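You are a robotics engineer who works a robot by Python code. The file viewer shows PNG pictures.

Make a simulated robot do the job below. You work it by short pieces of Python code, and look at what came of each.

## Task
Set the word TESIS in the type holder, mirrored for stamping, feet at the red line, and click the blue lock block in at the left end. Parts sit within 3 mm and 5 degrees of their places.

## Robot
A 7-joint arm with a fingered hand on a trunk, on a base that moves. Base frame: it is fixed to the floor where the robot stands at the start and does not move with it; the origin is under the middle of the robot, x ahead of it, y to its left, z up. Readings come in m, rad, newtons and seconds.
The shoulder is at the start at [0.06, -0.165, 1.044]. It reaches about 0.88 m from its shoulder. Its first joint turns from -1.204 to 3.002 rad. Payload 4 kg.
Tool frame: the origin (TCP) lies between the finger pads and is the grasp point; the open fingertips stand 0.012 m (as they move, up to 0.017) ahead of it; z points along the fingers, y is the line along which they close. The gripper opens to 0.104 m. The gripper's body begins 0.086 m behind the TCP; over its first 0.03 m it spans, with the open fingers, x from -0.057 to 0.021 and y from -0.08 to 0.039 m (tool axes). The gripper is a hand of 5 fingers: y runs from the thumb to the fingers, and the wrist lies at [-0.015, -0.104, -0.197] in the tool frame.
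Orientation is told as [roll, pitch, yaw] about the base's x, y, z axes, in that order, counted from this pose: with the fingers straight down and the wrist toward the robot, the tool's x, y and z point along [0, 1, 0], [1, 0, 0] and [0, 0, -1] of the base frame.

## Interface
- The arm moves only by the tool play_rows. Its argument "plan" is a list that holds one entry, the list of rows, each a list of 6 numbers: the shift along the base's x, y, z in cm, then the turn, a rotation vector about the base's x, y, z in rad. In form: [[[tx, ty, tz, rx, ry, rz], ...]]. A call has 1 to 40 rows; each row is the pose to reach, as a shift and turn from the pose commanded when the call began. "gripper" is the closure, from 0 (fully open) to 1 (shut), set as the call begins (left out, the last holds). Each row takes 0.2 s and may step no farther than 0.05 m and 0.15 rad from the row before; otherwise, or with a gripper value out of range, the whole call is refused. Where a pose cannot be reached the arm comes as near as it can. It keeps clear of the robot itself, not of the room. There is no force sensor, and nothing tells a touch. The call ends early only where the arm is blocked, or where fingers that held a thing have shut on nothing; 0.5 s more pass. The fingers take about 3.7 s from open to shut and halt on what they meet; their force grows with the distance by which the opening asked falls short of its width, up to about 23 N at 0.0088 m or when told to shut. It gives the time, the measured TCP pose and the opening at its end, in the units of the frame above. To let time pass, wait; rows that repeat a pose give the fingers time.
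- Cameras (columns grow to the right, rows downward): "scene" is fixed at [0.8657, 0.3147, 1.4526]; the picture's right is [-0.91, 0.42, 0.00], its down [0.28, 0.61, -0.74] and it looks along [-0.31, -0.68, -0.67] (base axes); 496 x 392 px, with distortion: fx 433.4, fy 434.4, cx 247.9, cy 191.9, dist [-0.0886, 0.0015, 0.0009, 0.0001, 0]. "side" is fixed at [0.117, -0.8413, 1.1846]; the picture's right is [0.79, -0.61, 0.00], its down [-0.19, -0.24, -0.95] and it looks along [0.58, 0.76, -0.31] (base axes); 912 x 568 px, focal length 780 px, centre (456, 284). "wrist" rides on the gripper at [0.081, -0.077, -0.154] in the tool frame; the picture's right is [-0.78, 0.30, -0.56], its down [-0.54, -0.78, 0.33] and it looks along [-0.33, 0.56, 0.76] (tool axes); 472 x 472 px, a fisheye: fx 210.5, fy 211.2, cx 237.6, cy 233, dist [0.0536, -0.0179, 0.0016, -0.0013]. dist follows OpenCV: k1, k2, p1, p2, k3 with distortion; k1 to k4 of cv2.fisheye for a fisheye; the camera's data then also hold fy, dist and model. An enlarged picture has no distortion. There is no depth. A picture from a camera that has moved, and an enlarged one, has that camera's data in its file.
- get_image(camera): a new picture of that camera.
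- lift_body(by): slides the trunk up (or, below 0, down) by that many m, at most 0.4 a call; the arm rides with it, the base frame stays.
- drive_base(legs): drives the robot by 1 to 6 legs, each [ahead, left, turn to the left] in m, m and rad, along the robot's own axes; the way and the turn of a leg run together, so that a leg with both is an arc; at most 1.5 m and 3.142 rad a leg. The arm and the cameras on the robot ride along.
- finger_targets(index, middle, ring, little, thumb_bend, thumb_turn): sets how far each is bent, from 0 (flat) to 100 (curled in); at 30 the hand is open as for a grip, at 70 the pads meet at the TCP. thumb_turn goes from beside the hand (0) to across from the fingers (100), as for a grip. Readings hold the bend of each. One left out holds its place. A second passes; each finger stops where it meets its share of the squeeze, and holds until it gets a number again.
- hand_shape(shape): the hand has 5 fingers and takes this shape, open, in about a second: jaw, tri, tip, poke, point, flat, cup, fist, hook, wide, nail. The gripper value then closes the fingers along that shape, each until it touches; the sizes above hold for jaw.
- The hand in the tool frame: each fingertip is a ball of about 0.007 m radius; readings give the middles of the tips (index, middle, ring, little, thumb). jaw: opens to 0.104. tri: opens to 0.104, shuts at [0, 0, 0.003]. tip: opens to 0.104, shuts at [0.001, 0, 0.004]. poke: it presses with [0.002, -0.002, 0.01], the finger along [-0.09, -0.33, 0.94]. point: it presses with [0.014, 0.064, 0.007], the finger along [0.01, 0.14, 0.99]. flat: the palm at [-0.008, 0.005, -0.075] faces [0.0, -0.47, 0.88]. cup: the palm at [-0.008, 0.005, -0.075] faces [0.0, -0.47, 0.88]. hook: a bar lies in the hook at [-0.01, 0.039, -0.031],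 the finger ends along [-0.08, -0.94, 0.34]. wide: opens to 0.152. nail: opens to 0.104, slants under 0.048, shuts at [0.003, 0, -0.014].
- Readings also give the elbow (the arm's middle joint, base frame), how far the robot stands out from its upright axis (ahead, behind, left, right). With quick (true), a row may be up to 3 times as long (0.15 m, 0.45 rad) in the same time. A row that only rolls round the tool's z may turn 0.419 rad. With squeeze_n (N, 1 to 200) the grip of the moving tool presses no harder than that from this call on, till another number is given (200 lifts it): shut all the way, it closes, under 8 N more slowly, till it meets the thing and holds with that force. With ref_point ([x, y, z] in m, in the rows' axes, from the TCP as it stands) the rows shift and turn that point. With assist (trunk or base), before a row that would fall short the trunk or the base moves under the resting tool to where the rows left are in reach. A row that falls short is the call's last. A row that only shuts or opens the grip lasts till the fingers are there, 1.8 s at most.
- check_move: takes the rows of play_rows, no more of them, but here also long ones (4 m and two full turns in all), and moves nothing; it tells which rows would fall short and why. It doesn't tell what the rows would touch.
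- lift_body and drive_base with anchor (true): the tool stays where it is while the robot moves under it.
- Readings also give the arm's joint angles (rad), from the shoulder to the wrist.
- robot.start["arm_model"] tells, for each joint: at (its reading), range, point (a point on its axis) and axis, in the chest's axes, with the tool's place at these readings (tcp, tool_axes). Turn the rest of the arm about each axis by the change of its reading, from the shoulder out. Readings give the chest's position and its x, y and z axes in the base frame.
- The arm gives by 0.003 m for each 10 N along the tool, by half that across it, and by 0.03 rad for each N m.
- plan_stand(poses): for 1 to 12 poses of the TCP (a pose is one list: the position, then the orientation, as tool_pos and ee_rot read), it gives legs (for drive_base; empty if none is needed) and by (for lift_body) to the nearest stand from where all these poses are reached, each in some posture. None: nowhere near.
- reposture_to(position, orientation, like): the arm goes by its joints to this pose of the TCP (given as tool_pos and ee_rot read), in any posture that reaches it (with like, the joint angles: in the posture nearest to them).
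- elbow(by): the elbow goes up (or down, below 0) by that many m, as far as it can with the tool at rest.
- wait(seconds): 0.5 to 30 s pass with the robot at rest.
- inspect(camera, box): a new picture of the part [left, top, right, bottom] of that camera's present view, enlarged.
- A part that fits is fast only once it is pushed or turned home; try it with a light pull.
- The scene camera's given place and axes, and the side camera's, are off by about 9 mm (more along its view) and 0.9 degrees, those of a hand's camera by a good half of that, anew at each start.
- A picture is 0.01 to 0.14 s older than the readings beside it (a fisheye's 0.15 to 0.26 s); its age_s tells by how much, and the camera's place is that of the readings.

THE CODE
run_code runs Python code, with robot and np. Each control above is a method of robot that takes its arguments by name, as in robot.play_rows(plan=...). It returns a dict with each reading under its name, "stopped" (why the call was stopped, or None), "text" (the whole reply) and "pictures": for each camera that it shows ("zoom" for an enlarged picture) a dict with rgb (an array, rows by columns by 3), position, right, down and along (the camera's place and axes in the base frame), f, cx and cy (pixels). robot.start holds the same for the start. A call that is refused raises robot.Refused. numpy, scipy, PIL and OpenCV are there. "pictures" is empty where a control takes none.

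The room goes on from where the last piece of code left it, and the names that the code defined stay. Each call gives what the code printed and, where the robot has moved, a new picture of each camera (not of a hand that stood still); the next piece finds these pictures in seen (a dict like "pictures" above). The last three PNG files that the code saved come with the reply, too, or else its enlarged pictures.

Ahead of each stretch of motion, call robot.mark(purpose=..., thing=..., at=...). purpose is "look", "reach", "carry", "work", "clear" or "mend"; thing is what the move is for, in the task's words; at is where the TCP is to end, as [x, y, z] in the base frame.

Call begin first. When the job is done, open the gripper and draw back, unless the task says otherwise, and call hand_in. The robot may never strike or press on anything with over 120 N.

Request:
begin()

```text
The code runs in /workdir/runs/start0.
t: 0.0
tool_pos: [0.3036, -0.4242, 1.044]
ee_rot: [0.002, 0.0, 0.001]
finger_gap: 0.1038
shape: jaw
bend: [30.0, 30.0, 30.0, 30.0, 30.0, 97.0]
fingertips: [[0.0061, 0.0582, 0.0033], [-0.0108, 0.059, 0.0035], [-0.028, 0.0594, 0.0002], [-0.0428, 0.0568, -0.0191], [-0.0006, -0.0586, 0.0018]]
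joint angles: [-0.164, 1.278, 1.223, 2.103, 1.588, -2.009, 0.278]
elbow: [0.0525, -0.4983, 0.965]
trunk travel left (down, up): [-0.539, 0.371]
robot x, y, heading: [0.0041, -0.0024, 0.005]
stands out: [0.38, 0.24, 0.24, 0.562]
chest position: [0.001, -0.0041, 1.0441]
chest axes: [[1.0, 0.0, -0.0007], [0.0, 1.0, 0.004], [0.0007, -0.004, 1.0]]
at 0 s; pictures: scene, wrist, side
```

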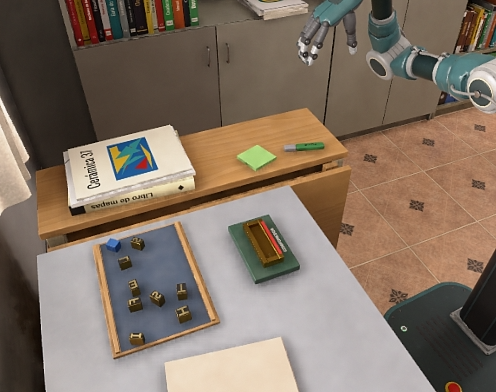

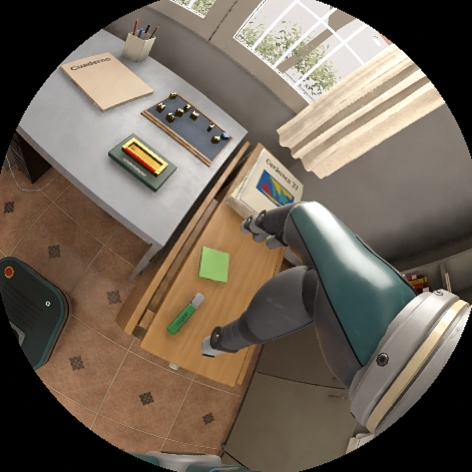

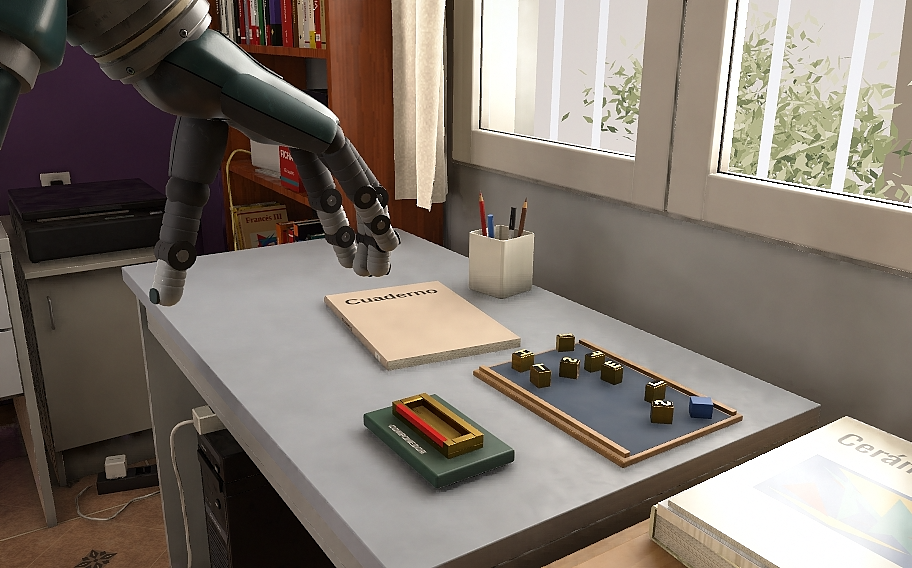

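```python
from PIL import Image
import json
print(robot.start.keys())
print(robot.start['arm_model'])
Z={}
def zoom(cam,box,name):
    r=robot.inspect(camera=cam,box=box)
    p=r['pictures']['zoom']
    Z[name]=p
    Image.fromarray(p['rgb']).save(name+'.png')
    print(name,p['rgb'].shape,{k:v for k,v in p.items() if k!='rgb'})
    return p
zoom('scene',[85,215,225,365],'s_tray')
zoom('scene',[220,205,310,295],'s_hold')
zoom('side',[490,310,750,470],'d_tray');
```

```text
dict_keys(['stopped', 'text', 't', 'tool_pos', 'ee_rot', 'finger_gap', 'shape', 'bend', 'fingertips', 'joint angles', 'elbow', 'trunk travel left (down, up)', 'robot x, y, heading', 'stands out', 'chest position', 'chest axes', 'pictures', 'arm_model'])
{'at': [-0.16371, 1.27688, 1.22348, 2.10242, 1.58773, -2.0094, 0.27733], 'range': [[-1.15192, 2.96706], [-0.40143, 2.56563], [-2.56563, 2.56563], [0.03491, 2.51327], [-2.86234, 2.86234], [-2.00713, 2.00713], [-3.00197, 3.00197]], 'point': [[0.0593, -0.0908, 0.0003], [0.0593, -0.1608, 0.0006], [0.0545, -0.2585, -0.0282], [0.053, -0.492, -0.0786], [0.102, -0.4852, 0.0133], [0.1976, -0.43, 0.2008], [0.2308, -0.4303, 0.1568]], 'axis': [[0.0, -1.0, 0.004], [-0.9867, 0.0007, 0.1623], [-0.047, -0.9583, -0.2819], [-0.8749, -0.0967, 0.4746], [0.4394, 0.2539, 0.8617], [0.2186, -0.9606, 0.1716], [0.6022, -0.0056, -0.7983]], 'slides': [False, False, False, False, False, False, False], 'tcp': [0.3022, -0.4164, 0.0035], 'tool_axes': [[0.0, 1.0, -0.007], [1.0, 0.0, 0.0005], [0.0005, -0.007, -1.0]]}
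s_tray (388, 496, 3) {'position': array([0.8657, 0.3147, 1.4526]), 'right': array([-0.9073,  0.4204,  0.    ]), 'down': array([ 0.2805,  0.6053, -0.7449]), 'along': array([-0.3132, -0.6759, -0.6671]), 'f': 1089.0, 'cx': 487.2, 'cy': -58.0, 'age_s': 0.043}
s_hold (388, 496, 3) {'position': array([0.8657, 0.3147, 1.4526]), 'right': array([-0.9073,  0.4204,  0.    ]), 'down': array([ 0.2805,  0.6053, -0.7449]), 'along': array([-0.3132, -0.6759, -0.6671]), 'f': 1858.3, 'cx': 174.0, 'cy': -56.1, 'age_s': 0.043}
d_tray (568, 912, 3) {'position': array([ 0.117 , -0.8413,  1.1846]), 'right': array([ 0.7949, -0.6067,  0.    ]), 'down': array([-0.1853, -0.2428, -0.9522]), 'along': array([ 0.5777,  0.7569, -0.3055]), 'f': 2737.0, 'cx': -119.3, 'cy': -87.8, 'age_s': 0.085}
at 0 s; pictures: s_tray.png, s_hold.png, d_tray.png
```

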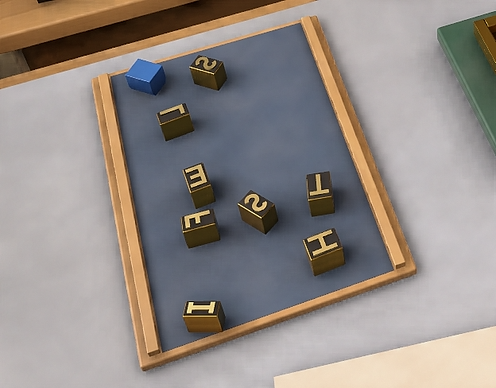

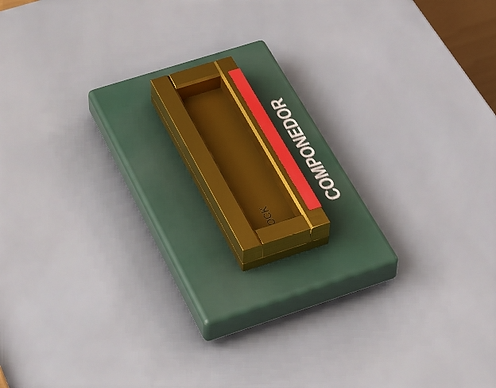

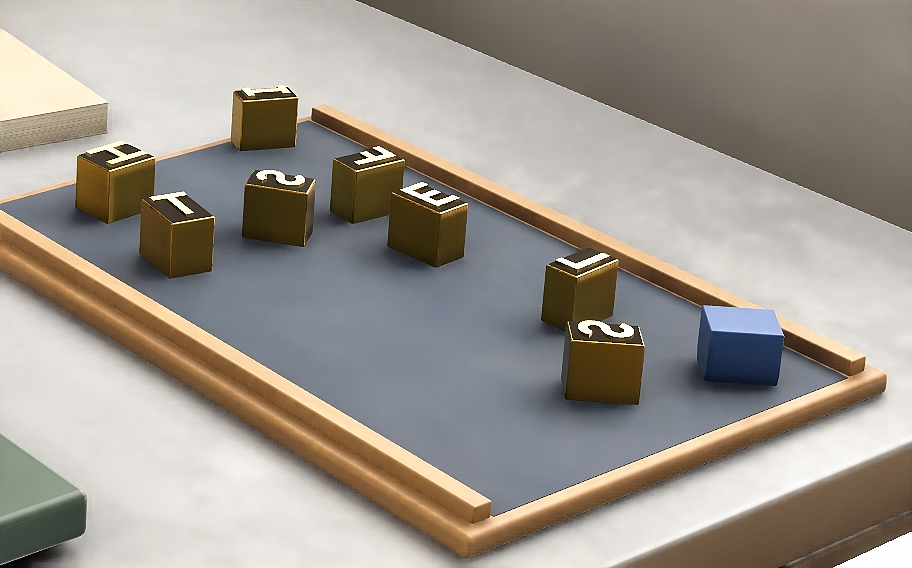

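```python
zoom('side',[360,385,520,485],'d_hold')
zoom('side',[495,315,647,410],'d_tray1')
zoom('side',[600,355,752,450],'d_tray2');
```

```text
d_hold (568, 912, 3) {'position': array([ 0.117 , -0.8413,  1.1846]), 'right': array([ 0.7949, -0.6067,  0.    ]), 'down': array([-0.1853, -0.2428, -0.9522]), 'along': array([ 0.5777,  0.7569, -0.3055]), 'f': 4432.0, 'cx': 546.9, 'cy': -573.7, 'age_s': 0.085}
d_tray1 (568, 912, 3) {'position': array([ 0.117 , -0.8413,  1.1846]), 'right': array([ 0.7949, -0.6067,  0.    ]), 'down': array([-0.1853, -0.2428, -0.9522]), 'along': array([ 0.5777,  0.7569, -0.3055]), 'f': 4665.3, 'cx': -231.6, 'cy': -185.3, 'age_s': 0.085}
d_tray2 (568, 912, 3) {'position': array([ 0.117 , -0.8413,  1.1846]), 'right': array([ 0.7949, -0.6067,  0.    ]), 'down': array([-0.1853, -0.2428, -0.9522]), 'along': array([ 0.5777,  0.7569, -0.3055]), 'f': 4665.3, 'cx': -859.4, 'cy': -424.5, 'age_s': 0.085}
at 0 s; pictures: d_hold.png, d_tray1.png, d_tray2.png
```

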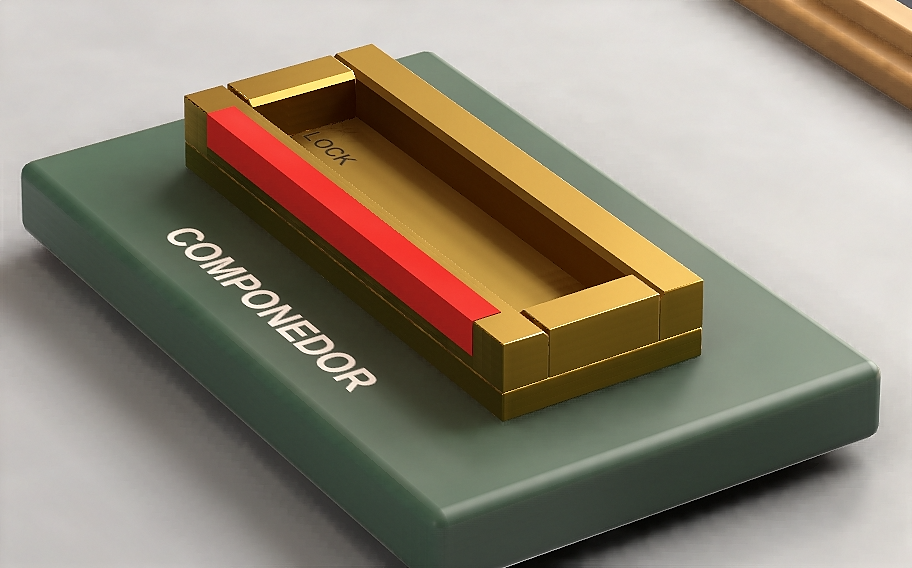

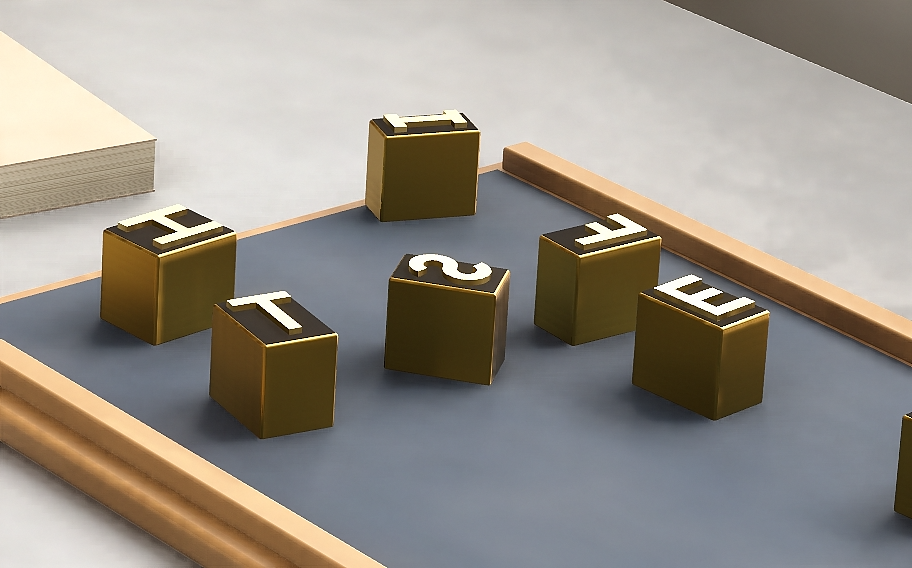

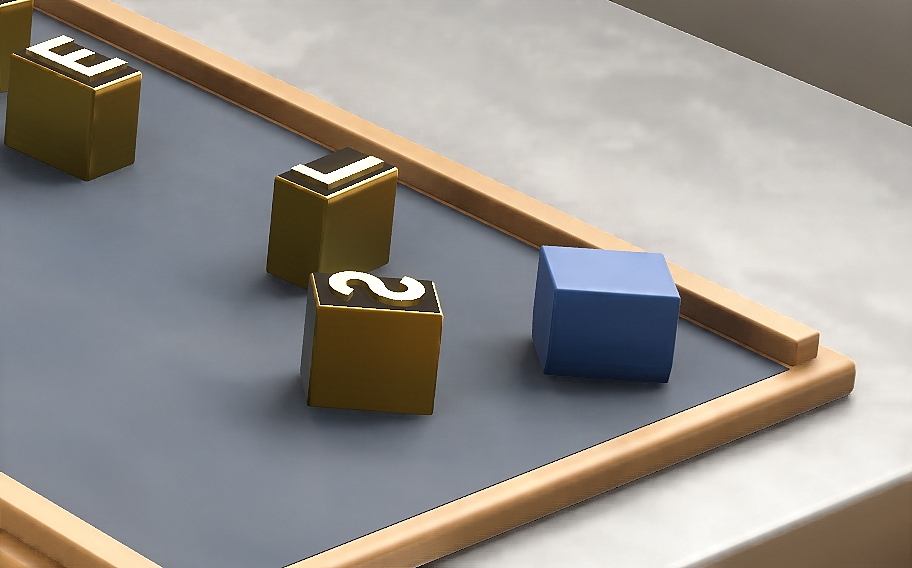

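```python
def zoom2(cam,box,name,s=2):
    p=zoom(cam,box,name)
    im=Image.fromarray(p['rgb']); im.resize((im.width*s,im.height*s),Image.LANCZOS).save(name+'.png')
zoom2('scene',[90,220,173,285],'s_t1')
zoom2('scene',[118,268,201,333],'s_t2')
zoom2('scene',[105,300,188,365],'s_t3');
```

```text
s_t1 (388, 496, 3) {'position': array([0.8657, 0.3147, 1.4526]), 'right': array([-0.9073,  0.4204,  0.    ]), 'down': array([ 0.2805,  0.6053, -0.7449]), 'along': array([-0.3132, -0.6759, -0.6671]), 'f': 2519.3, 'cx': 932.7, 'cy': -161.9, 'age_s': 0.043}
s_t2 (388, 496, 3) {'position': array([0.8657, 0.3147, 1.4526]), 'right': array([-0.9073,  0.4204,  0.    ]), 'down': array([ 0.2805,  0.6053, -0.7449]), 'along': array([-0.3132, -0.6759, -0.6671]), 'f': 2507.5, 'cx': 766.6, 'cy': -440.9, 'age_s': 0.043}
s_t3 (388, 496, 3) {'position': array([0.8657, 0.3147, 1.4526]), 'right': array([-0.9073,  0.4204,  0.    ]), 'down': array([ 0.2805,  0.6053, -0.7449]), 'along': array([-0.3132, -0.6759, -0.6671]), 'f': 2462.8, 'cx': 835.5, 'cy': -617.1, 'age_s': 0.043}
at 0 s; pictures: s_t1.png, s_t2.png, s_t3.png
```

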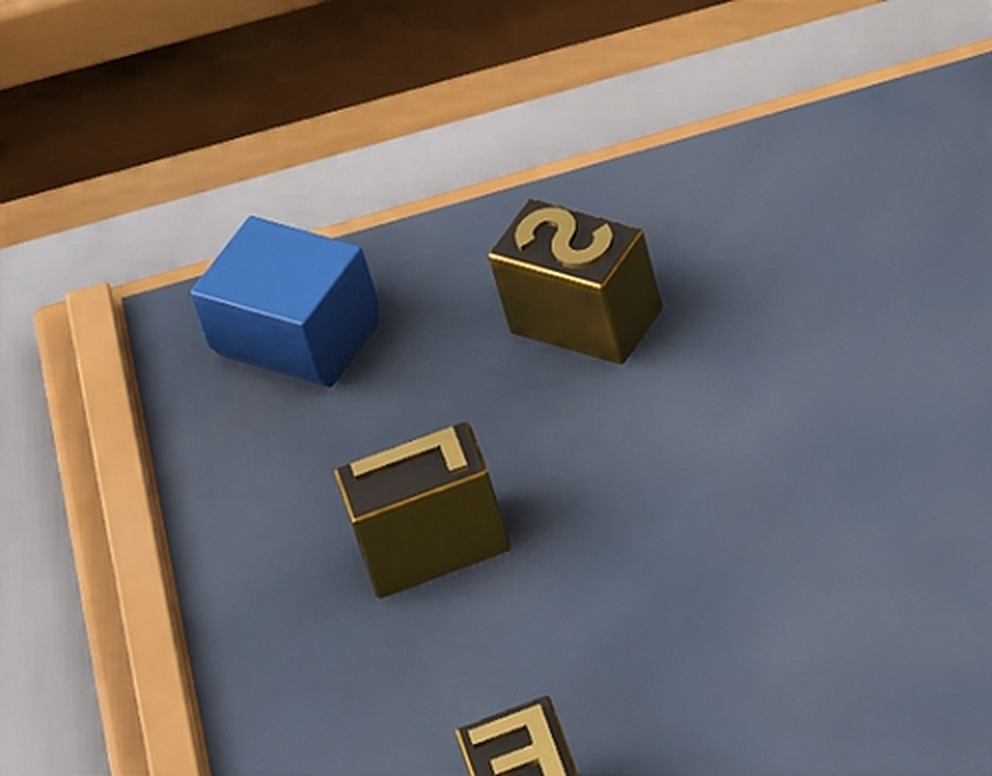

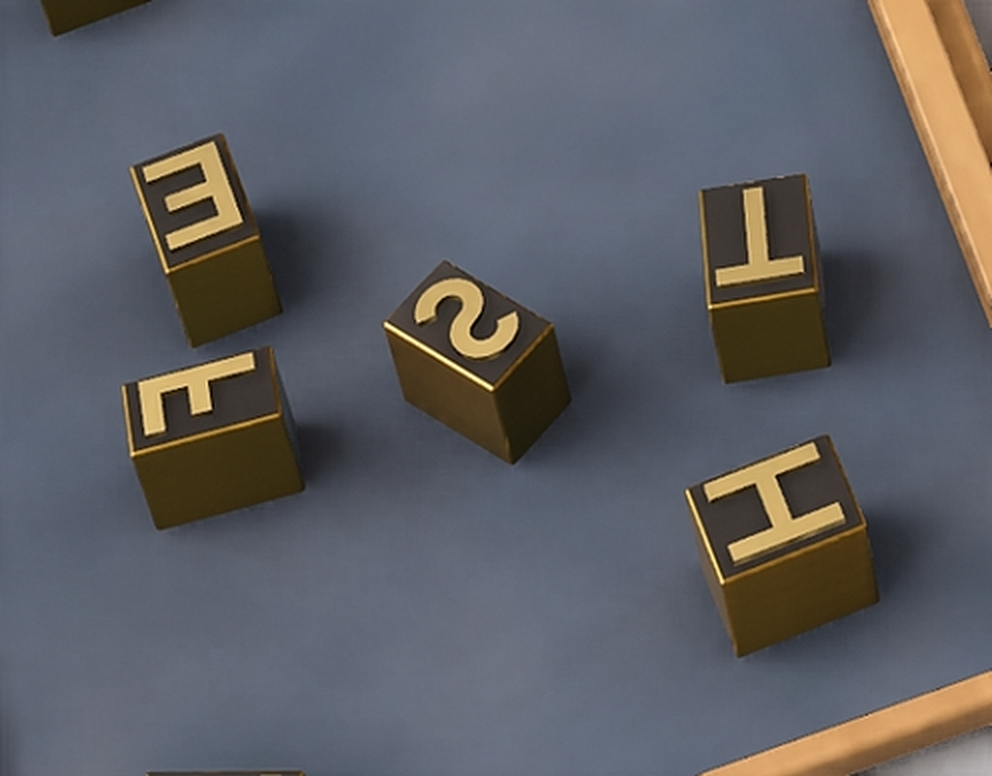

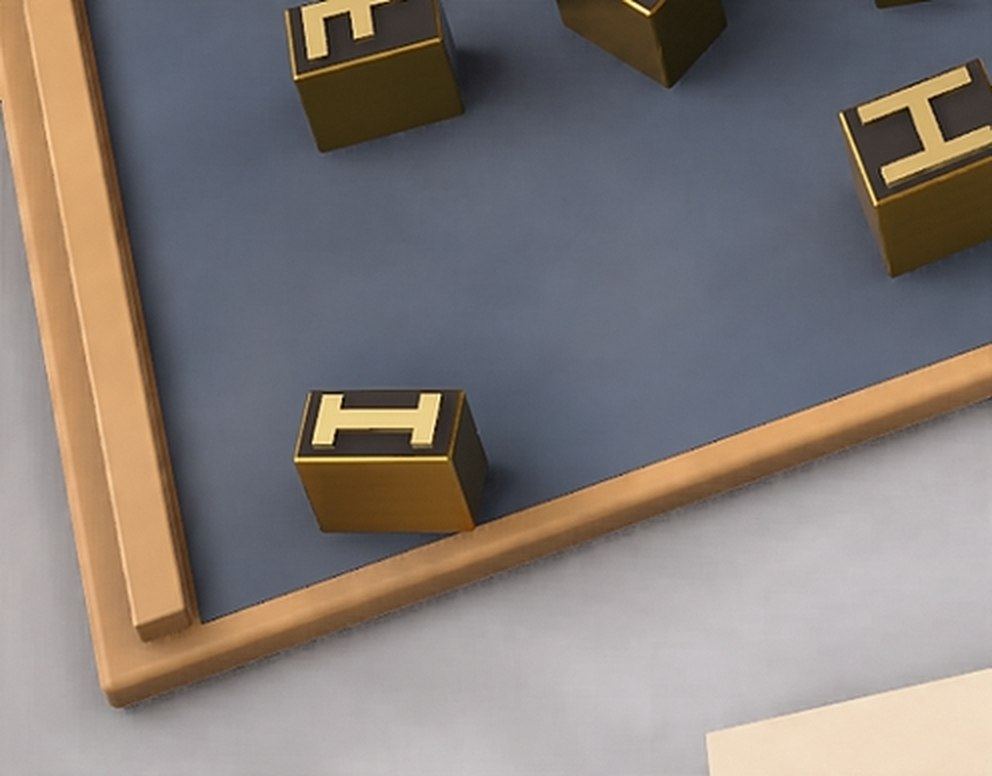

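```python
zoom2('scene',[222,210,305,287],'s_h')
zoom2('wrist',[102,122,182,202],'w_h')
zoom2('wrist',[138,80,238,180],'w_t');
```

```text
s_h (388, 496, 3) {'position': array([0.8657, 0.3147, 1.4526]), 'right': array([-0.9073,  0.4204,  0.    ]), 'down': array([ 0.2805,  0.6053, -0.7449]), 'along': array([-0.3132, -0.6759, -0.6671]), 'f': 2174.3, 'cx': 169.3, 'cy': -90.6, 'age_s': 0.043}
w_h (472, 472, 3) {'position': array([ 0.226 , -0.3426,  1.199 ]), 'right': array([ 0.2971, -0.7766,  0.5555]), 'down': array([-0.7775, -0.5345, -0.3314]), 'along': array([ 0.5543, -0.3335, -0.7626]), 'f': 871.7, 'cx': 708.1, 'cy': 590.5, 'age_s': 0.208}
w_t (472, 472, 3) {'position': array([ 0.226 , -0.3426,  1.199 ]), 'right': array([ 0.2971, -0.7766,  0.5555]), 'down': array([-0.7775, -0.5345, -0.3314]), 'along': array([ 0.5543, -0.3335, -0.7626]), 'f': 693.8, 'cx': 447.0, 'cy': 649.2, 'age_s': 0.208}
at 0 s; pictures: s_h.png, w_h.png, w_t.png
```

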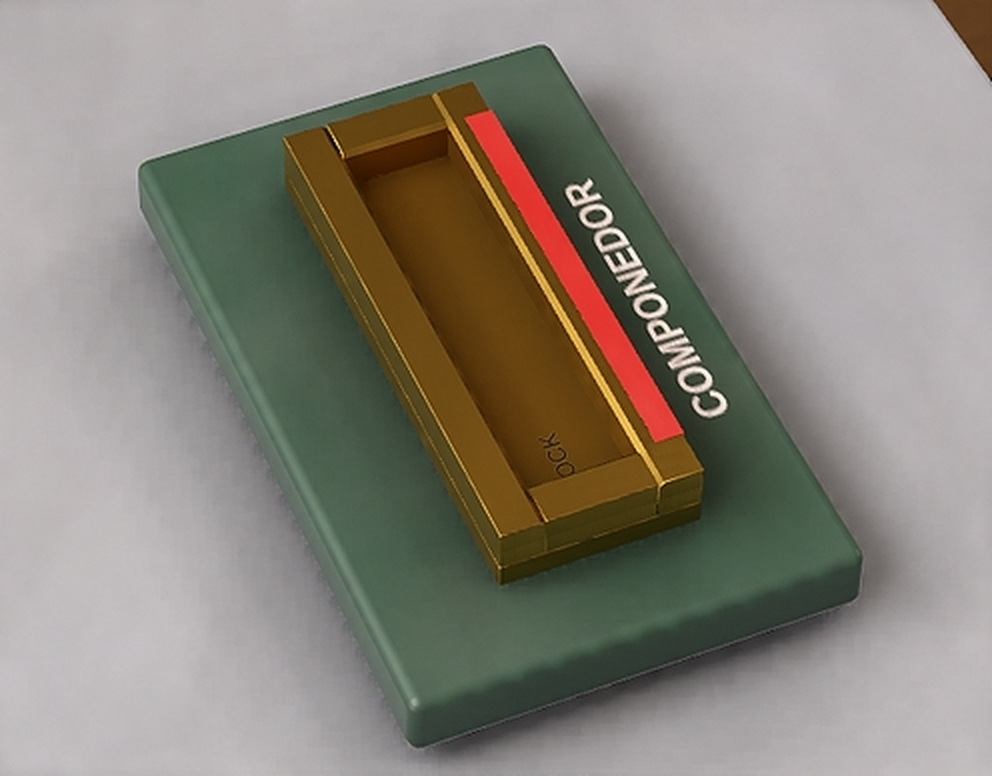

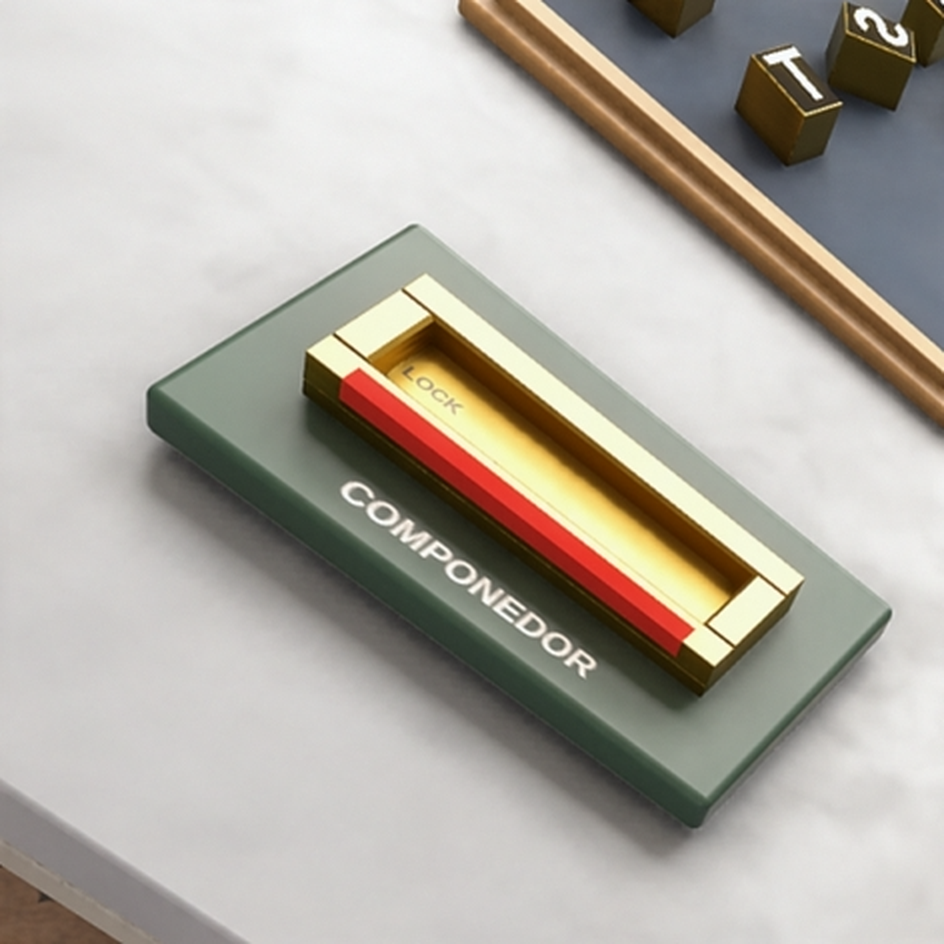

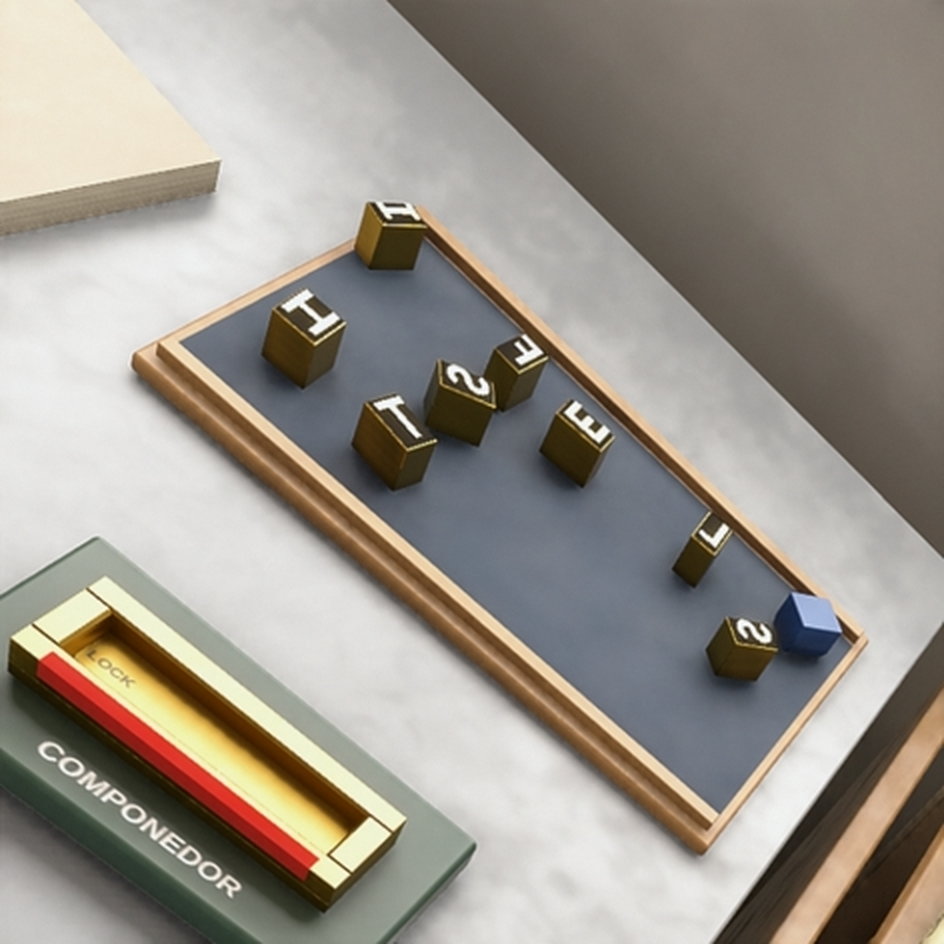

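```python
from scipy.spatial.transform import Rotation as Rot
from scipy.optimize import least_squares
import cv2
R0=np.array([[0,1,0],[1,0,0],[0,0,-1]],float).T
def Rtool(rpy): return Rot.from_euler('xyz',rpy).as_matrix()@R0
SC={n:(2 if n in('s_t1','s_t2','s_t3','s_h','w_h','w_t') else 1) for n in Z}
def camof(n): return {'s':'scene','d':'side','w':'wrist'}[n[0]]
def camRt(n,P):
    p=Z[n]; c=P[camof(n)]
    R=np.array([p['right'],p['down'],p['along']]).T
    u,s,vt=np.linalg.svd(R); R=u@vt
    t=np.array(p['position'])+R@c[:3]
    return R@Rot.from_rotvec(c[3:]).as_matrix(),t
def proj(n,X,P):
    R,t=camRt(n,P); p=Z[n]
    q=(np.atleast_2d(X)-t)@R
    return np.stack([p['f']*q[:,0]/q[:,2]+p['cx'],p['f']*q[:,1]/q[:,2]+p['cy']],1)*SC[n]
def ray(n,uv,P):
    R,t=camRt(n,P); p=Z[n]
    d=R@np.array([(uv[0]/SC[n]-p['cx'])/p['f'],(uv[1]/SC[n]-p['cy'])/p['f'],1]); return t,d/np.linalg.norm(d)
def tri(obs,P):
    A=np.zeros((3,3));b=np.zeros(3)
    for n,uv in obs:
        t,d=ray(n,uv,P);M=np.eye(3)-np.outer(d,d);A+=M;b+=M@t
    X=np.linalg.solve(A,b)
    return X,[round(float(np.linalg.norm(np.cross(X-ray(n,uv,P)[0],ray(n,uv,P)[1]))*1000),2) for n,uv in obs]
def onz(n,uv,z,P):
    t,d=ray(n,uv,P); return t+d*(z-t[2])/d[2]
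P0={'scene':np.zeros(6),'side':np.zeros(6),'wrist':np.zeros(6)}
np.set_printoptions(precision=4,suppress=True,linewidth=150)
pts={'A':[('d_hold',(185,96)),('s_h',(703,469)),('w_h',(305,351))],
'B':[('d_hold',(372,44)),('s_h',(500,537)),('w_h',(425,274))],
'C':[('d_hold',(703,281)),('s_h',(284,137)),('w_h',(803,580))],
'D':[('d_hold',(503,344)),('s_h',(473,82)),('w_h',(714,667))],
'rl':[('d_hold',(232,107)),('s_h',(654,441)),('w_h',(360,368))],
'rr':[('d_hold',(500,314)),('s_h',(465,117)),('w_h',(694,629))],
'm1':[('d_tray1',(499,170)),('s_t3',(201,623))],
'm2':[('d_tray2',(789,369)),('s_t1',(124,298))],
'm3':[('d_tray',(493,516)),('s_tray',(301,23)),('w_t',(720,812))],
'T1':[('d_tray1',(213,303)),('s_t2',(818,290)),('w_t',(365,403))],
'T2':[('d_tray1',(267,346)),('s_t2',(806,174)),('w_t',(407,452))],
'T3':[('d_tray1',(338,336)),('s_t2',(700,190)),('w_t',(438,440))],
'nb':[('d_tray1',(157,139)),('s_t3',(706,733)),('w_t',(221,159))],
'K1':[('d_tray2',(541,246)),('s_t1',(303,324))],
'K2':[('d_tray2',(555,289)),('s_t1',(363,247))],
'K3':[('d_tray2',(680,296)),('s_t1',(252,215))],
'K4':[('d_tray2',(663,253)),('s_t1',(191,292))],
}
for k,o in pts.items(): print(k,*tri(o,P0))
zoom('side',[130,190,410,320],'d_hand')
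zoom2('scene',[285,5,368,70],'s_hand')
zoom2('wrist',[170,190,350,370],'w_hand')
SC.update(d_hand=1,s_hand=2,w_hand=2)
```

```text
A [ 0.5556 -0.1577  0.7781] [8.33, 10.1, 5.6]
B [ 0.6004 -0.1599  0.7776] [8.41, 9.42, 5.52]
C [ 0.5933 -0.2778  0.7762] [8.7, 9.84, 6.19]
D [ 0.5486 -0.2752  0.7769] [8.84, 10.34, 6.14]
rl [ 0.5609 -0.168   0.7783] [8.83, 10.34, 5.43]
rr [ 0.5551 -0.2657  0.7771] [8.68, 10.47, 5.87]
m1 [ 0.9094 -0.1054  0.7525] [4.04, 4.04]
m2 [ 0.8954 -0.3733  0.7484] [4.14, 4.14]
m3 [ 0.7258 -0.3683  0.7482] [8.32, 6.46, 5.37]
T1 [ 0.7638 -0.1643  0.7708] [7.83, 6.62, 5.7]
T2 [ 0.7581 -0.1872  0.7702] [7.72, 6.68, 5.89]
T3 [ 0.7752 -0.1915  0.7702] [7.66, 6.38, 5.32]
nb [ 0.8438 -0.0561  0.7559] [6.77, 5.36, 4.97]
K1 [ 0.8665 -0.3334  0.7689] [4.55, 4.55]
K2 [ 0.8528 -0.3471  0.7688] [4.65, 4.65]
K3 [ 0.8696 -0.3637  0.7687] [4.26, 4.26]
K4 [ 0.8833 -0.3499  0.7686] [4.16, 4.16]
d_hand (568, 912, 3) {'position': array([ 0.117 , -0.8413,  1.1846]), 'right': array([ 0.7949, -0.6067,  0.    ]), 'down': array([-0.1853, -0.2428, -0.9522]), 'along': array([ 0.5777,  0.7569, -0.3055]), 'f': 2541.5, 'cx': 1061.8, 'cy': 378.5, 'age_s': 0.085}
s_hand (388, 496, 3) {'position': array([0.8657, 0.3147, 1.4526]), 'right': array([-0.9073,  0.4204,  0.    ]), 'down': array([ 0.2805,  0.6053, -0.7449]), 'along': array([-0.3132, -0.6759, -0.6671]), 'f': 2447.1, 'cx': -205.7, 'cy': 1080.5, 'age_s': 0.043}
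w_hand (472, 472, 3) {'position': array([ 0.226 , -0.3426,  1.199 ]), 'right': array([ 0.2971, -0.7766,  0.5555]), 'down': array([-0.7775, -0.5345, -0.3314]), 'along': array([ 0.5543, -0.3335, -0.7626]), 'f': 446.4, 'cx': 169.5, 'cy': 102.2, 'age_s': 0.208}
at 0 s; pictures: d_hand.png, s_hand.png, w_hand.png
```

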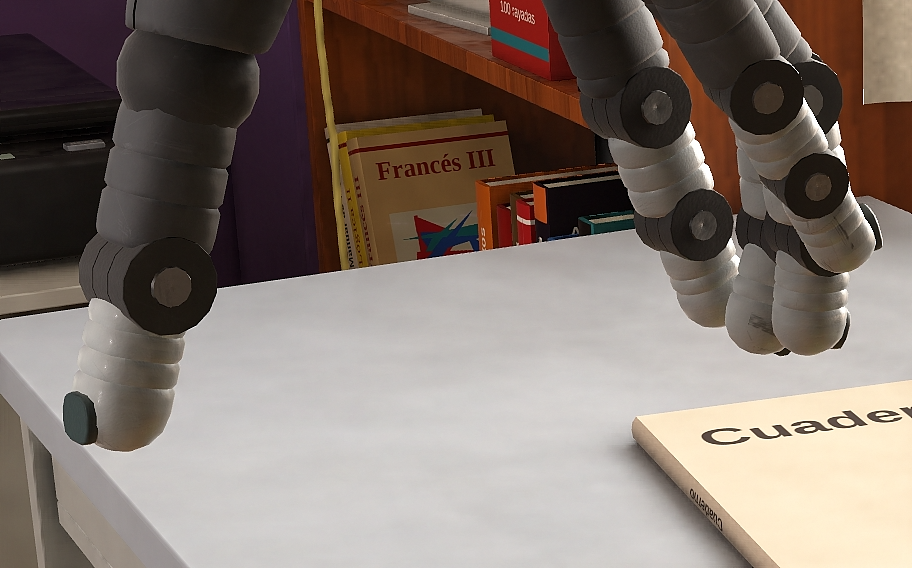

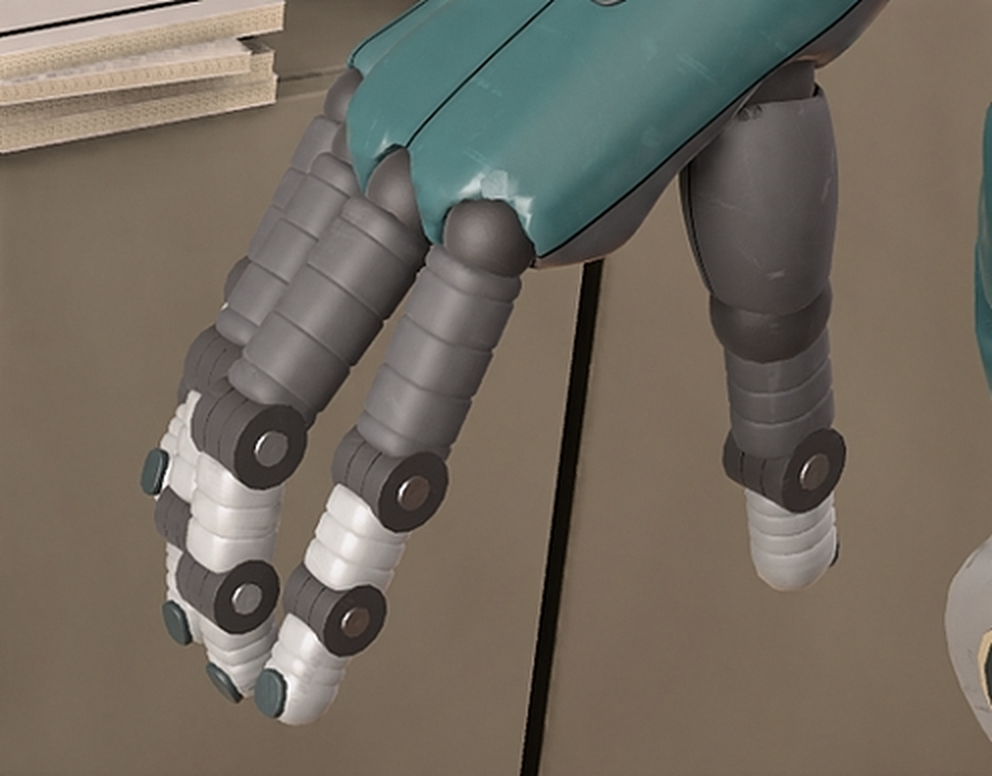

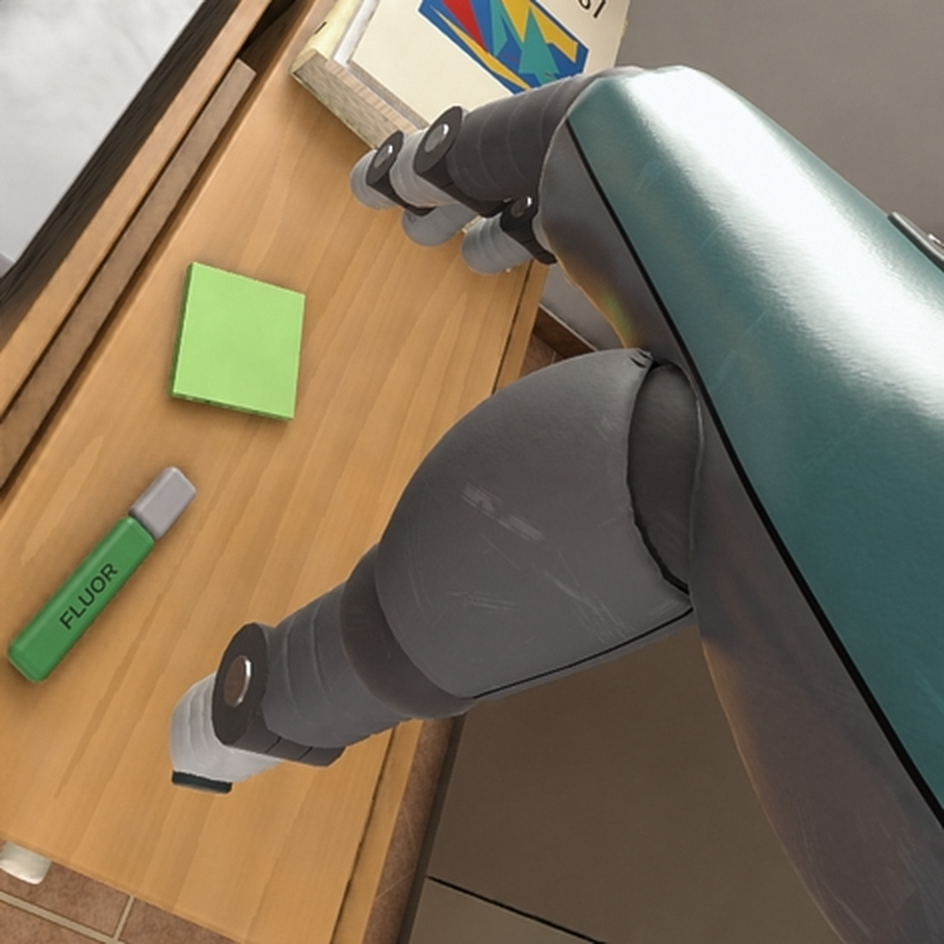

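```python
st=robot.start
def tipsW(r): return np.array(r['tool_pos'])+np.array(r['fingertips'])@Rtool(r['ee_rot']).T
tw=tipsW(st)
FIX=[('d_hand',tw[4],(122,407)),('d_hand',tw[0],(708,297)),('d_hand',tw[1],(758,322)),('d_hand',tw[2],(808,320)),('d_hand',tw[3],(843,240)),
('s_hand',tw[4],(793,549)),('s_hand',tw[0],(299,690)),
('w_hand',tw[4],(212,742)),('w_hand',tw[0],(381,180)),('w_hand',tw[1],(432,215)),('w_hand',tw[2],(491,245))]
for n,X,uv in FIX: print(n,proj(n,X,P0),uv)
# unlabelled corners: object, picture, pixel, top(1)/bottom(0)
BO=[]
def add(o,n,top,bot=()):
    for uv in top: BO.append([o,n,uv,1])
    for uv in bot: BO.append([o,n,uv,0])
add('T','d_tray1',[(213,303),(267,346),(338,336)],[(261,438),(333,426),(209,394)])
add('T','s_t2',[(818,290),(806,174),(700,190),(708,307)],[(726,383),(830,365)])
add('T','w_t',[(365,403),(407,452),(438,440)],[(393,490),(352,441)])
add('E','d_tray1',[(639,293),(723,328),(770,310)],[(717,419),(762,401),(633,381)])
add('E','s_t2',[(130,168),(222,133),(260,235),(166,272)],[(191,348),(282,313)])
add('S1','d_tray1',[(388,279),(496,294),(510,269),(406,254)],[(385,367),(491,385)])
add('S1','s_t2',[(384,325),(446,260),(555,323),(494,390)],[(513,464),(571,399),(404,399)])
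add('S2','d_tray2',[(316,306),(443,314),(434,281),(311,273)],[(309,406),(434,415)])
add('S2','s_t1',[(489,256),(530,199),(644,229),(602,288)],[(623,364),(663,306),(511,332)])
add('I','d_tray1',[(369,120),(385,137),(480,131),(463,113)],[(381,221),(476,215),(365,204)])
add('I','s_t3',[(294,460),(452,459),(465,390),(310,391)],[(321,532),(474,531)])
add('F','d_tray1',[(539,235),(580,256),(662,237)],[(574,345),(534,322)])
add('F','s_t2',[(122,385),(271,346),(282,415),(131,455)],[(159,530),(304,490)])
add('H','d_tray1',[(103,230),(159,255),(236,233)],[(157,344),(101,316)])
add('H','s_t2',[(685,490),(828,435),(867,526),(722,584)],[(738,657),(879,599)])
add('L','d_tray2',[(274,177),(328,197),(398,168),(346,148)],[(266,271),(389,262)])
add('L','s_t1',[(334,470),(469,421),(487,471),(353,521)],[(379,598),(511,548)])
add('K','d_tray2',[(541,246),(555,289),(680,296),(663,253)])
add('K','s_t1',[(303,324),(363,247),(252,215),(191,292)])
# first: free points bundle
def unP(x): return {'scene':x[:6],'side':x[6:12],'wrist':x[12:18]}
prior=np.array([.005,.005,.008,.009,.009,.009]*2+[.003,.003,.005,.005,.005,.005])
keys=list(pts)
def res(x):
    P=unP(x); r=list(x[:18]/prior)
    for i,k in enumerate(keys):
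        for n,uv in pts[k]: r+=list((proj(n,x[18+3*i:21+3*i],P)[0]-uv)/1.5)
    for n,X,uv in FIX: r+=list((proj(n,X,P)[0]-uv)/5)
    X={k:x[18+3*i:21+3*i] for i,k in enumerate(keys)}
    for a,b in [('m1','m2'),('m2','m3'),('A','B'),('A','C'),('A','D')]: r.append((X[a][2]-X[b][2])/.0001)
    return np.array(r)
x0=np.r_[np.zeros(18),np.concatenate([tri(pts[k],P0)[0] for k in keys])]
s=least_squares(res,x0,x_scale=0.001)
P=unP(s.x);print(P,s.cost)
for k,o in pts.items(): print(k,*tri(o,P))
for n,X,uv in FIX: print(n,proj(n,X,P)-uv)
```

```text
d_hand [[175.3215 441.6351]] (122, 407)
d_hand [[749.1829 322.532 ]] (708, 297)
d_hand [[797.569  342.6423]] (758, 322)
d_hand [[847.0411 346.8641]] (808, 320)
d_hand [[876.6752 266.9557]] (843, 240)
s_hand [[863.8844 563.2448]] (793, 549)
s_hand [[375.2971 694.4371]] (299, 690)
w_hand [[239.3503 664.3172]] (212, 742)
w_hand [[383.3816 152.7042]] (381, 180)
w_hand [[434.1264 187.4007]] (432, 215)
w_hand [[491.8594 217.7802]] (491, 245)
{'scene': array([ 0.006 , -0.0063, -0.0009, -0.0049,  0.0034,  0.0174]), 'side': array([ 0.0046,  0.0026,  0.0052, -0.0037,  0.0048, -0.0101]), 'wrist': array([ 0.0035, -0.0065,  0.0108,  0.0026, -0.0066,  0.0013])} 32.42232536235449
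A [ 0.558  -0.1603  0.7771] [0.16, 0.12, 0.1]
B [ 0.6021 -0.1632  0.7769] [0.03, 0.08, 0.1]
C [ 0.5939 -0.2804  0.7768] [0.35, 0.25, 0.55]
D [ 0.55   -0.2773  0.777 ] [0.32, 0.13, 0.28]
rl [ 0.5631 -0.1707  0.7774] [0.47, 0.2, 0.29]
rr [ 0.5564 -0.268   0.7772] [0.12, 0.27, 0.31]
m1 [ 0.9084 -0.1154  0.7494] [0.02, 0.02]
m2 [ 0.8899 -0.3834  0.7497] [0.06, 0.06]
m3 [ 0.7241 -0.3713  0.7505] [1.31, 0.92, 1.89]
T1 [ 0.7635 -0.1693  0.7711] [0.34, 0.15, 0.35]
T2 [ 0.7576 -0.192   0.7708] [0.59, 0.09, 0.57]
T3 [ 0.7745 -0.1965  0.7709] [0.2, 0.01, 0.2]
nb [ 0.8447 -0.0617  0.7554] [0.3, 0.13, 0.33]
K1 [ 0.8613 -0.3436  0.7692] [0.12, 0.12]
K2 [ 0.8474 -0.3571  0.7692] [0.03, 0.03]
K3 [ 0.864  -0.3738  0.7695] [0.12, 0.12]
K4 [ 0.8779 -0.3602  0.7693] [0.04, 0.04]
d_hand [[1.1483 1.3549]]
d_hand [[ 3.0487 -1.0644]]
d_hand [[ 1.1545 -5.5692]]
d_hand [[0.4109 0.8078]]
d_hand [[-4.8887 -0.3469]]
s_hand [[-4.1     1.0497]]
s_hand [[2.576  0.8797]]
w_hand [[ 4.9821 -1.2619]]
w_hand [[-4.4505 -0.0337]]
w_hand [[-1.6987  0.6202]]
w_hand [[0.1955 2.0522]]
at 0 s; pictures: none, as the robot has not moved
```

```python
names=['T','E','S1','S2','I','F','H','L','K']
def corners(b,zt,zb):  # b: x,y,yaw(long axis),len,wid
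    c,s_=np.cos(b[2]),np.sin(b[2]); out=[]
    for z in (zb,zt):
        for a,w in ((1,1),(1,-1),(-1,-1),(-1,1)):
            out.append([b[0]+a*b[3]/2*c-w*b[4]/2*s_,b[1]+a*b[3]/2*s_+w*b[4]/2*c,z])
    return np.array(out)
B={}
for o in names:
    zt=0.7693 if o=='K' else 0.771
    q=np.array([onz(n,uv,zt,P) for oo,n,uv,t in [b[:4] for b in BO] if oo==o and t and n[0]=='s'])
    e1=q[1]-q[0];e2=q[2]-q[1]
    if np.linalg.norm(e1)<np.linalg.norm(e2): e1,e2=e2,e1
    B[o]=np.array([*q.mean(0)[:2],np.arctan2(e1[1],e1[0]),np.linalg.norm(e1),np.linalg.norm(e2)])
    for b in BO:
        if b[0]==o:
            C=corners(B[o],zt,0.749); d=np.linalg.norm(proj(b[1],C,P)-b[2],axis=1); d[slice(0,4) if b[3] else slice(4,8)]=1e9
            b[4:]=[int(d.argmin())]
keys=['A','B','C','D','rl','rr','m1','m2','nb']
FIX[7]=('w_hand',tw[4],(213,732))
prior=np.array([.007,.007,.010,.009,.009,.009]*2+[.004,.004,.007,.005,.005,.005])
def unpack(x):
    P=unP(x); X={k:x[18+3*i:21+3*i] for i,k in enumerate(keys)}; j=18+3*len(keys)
    Bb={o:x[j+5*i:j+5*i+5] for i,o in enumerate(names)}
    return P,X,Bb,x[-3:]
def res(x):
    P,X,Bb,(zb,zt,zk)=unpack(x); r=list(x[:18]/prior)
    for k in keys:
        for n,uv in pts[k]: r+=list((proj(n,X[k],P)[0]-uv)/1.5)
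    for n,XX,uv in FIX: r+=list((proj(n,XX,P)[0]-uv)/5)
    for a,b in [('m1','m2'),('A','B'),('A','C'),('A','D')]: r.append((X[a][2]-X[b][2])/.0001)
    for o,n,uv,t,i in BO: r+=list((proj(n,corners(Bb[o],zk if o=='K' else zt,zb)[i],P)[0]-uv)/1.5)
    return np.array(r)
x0=np.r_[s.x[:18],np.concatenate([tri(pts[k],P)[0] for k in keys]),np.concatenate([B[o] for o in names]),0.749,0.771,0.7693]
s2=least_squares(res,x0,x_scale=0.001,loss='soft_l1')
P,X,B,zs=unpack(s2.x);print(P,s2.cost,zs)
for k in X: print(k,X[k])
for o in names: print(o,B[o][:2],np.degrees(B[o][2]).round(1),B[o][3:]*1000)
Hc=(X['A']+X['B']+X['C']+X['D'])/4
ey=(X['A']+X['B']-X['C']-X['D'])/2; ex=(X['B']+X['C']-X['A']-X['D'])/2
print(Hc,np.linalg.norm(ex),np.linalg.norm(ey),np.degrees(np.arctan2(ex[1],ex[0])),np.degrees(np.arctan2(ey[1],ey[0]))-90,np.linalg.norm(X['rl']-X['rr']))
hy=np.arctan2(ey[1],ey[0])-np.pi/2
RH=Rot.from_euler('z',hy).as_matrix()
def toH(p): return (np.asarray(p)-Hc)@RH*1000
def onH(n,uv,ax,val):
    t,d=ray(n,uv,P); t=toH(t); d=d@RH; return t+d*(val-t[ax])/d[ax]
def crop(n,box,s,out):
    im=Image.fromarray(Z[n]['rgb']); k=SC[n]
    im=im.resize((im.width*k,im.height*k),Image.LANCZOS).crop(box); im.resize((im.width*s,im.height*s),Image.LANCZOS).save(out)
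crop('d_hold',(200,30,420,190),4,'c1.png')
crop('d_hold',(490,250,720,430),4,'c2.png')
crop('s_h',(270,70,510,230),4,'c3.png')
```

```text
{'scene': array([ 0.0064, -0.0056,  0.0017, -0.0032,  0.0037,  0.0173]), 'side': array([ 0.005 ,  0.003 ,  0.0056, -0.0032,  0.0039, -0.0092]), 'wrist': array([ 0.0024, -0.0067,  0.0088,  0.0021, -0.0014, -0.0024])} 37.10608979668028 [0.7505 0.7717 0.7698]
A [ 0.557  -0.1611  0.7776]
B [ 0.601  -0.1639  0.7776]
C [ 0.593  -0.281   0.7776]
D [ 0.5491 -0.2779  0.7776]
rl [ 0.5621 -0.1715  0.7779]
rr [ 0.5555 -0.2687  0.7778]
m1 [ 0.9065 -0.1161  0.7501]
m2 [ 0.888  -0.3838  0.7502]
nb [ 0.8429 -0.0627  0.756 ]
T [ 0.7676 -0.1834] -105.0 [23.3997 17.3845]
E [ 0.8488 -0.2315] 90.8 [23.2135 15.4747]
S1 [ 0.815  -0.1885] 122.0 [23.3129 14.6966]
S2 [ 0.8123 -0.3405] 134.9 [23.4475 14.6378]
I [ 0.8732 -0.1226] 154.4 [23.6233 11.4972]
F [ 0.8574 -0.1934] 172.3 [23.449  13.7074]
H [ 0.7817 -0.1345] 179.6 [23.449  18.2457]
L [ 0.8502 -0.3006] -178.5 [23.5435 12.7715]
K [ 0.8608 -0.3591] -45.4 [23.4716 19.4485]
[ 0.575  -0.221   0.7776] 0.04403056981971308 0.1172096259235355 -3.876457098309312 -3.8976914363826154 0.09739161736635034
at 0 s; pictures: c1.png, c2.png, c3.png
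```

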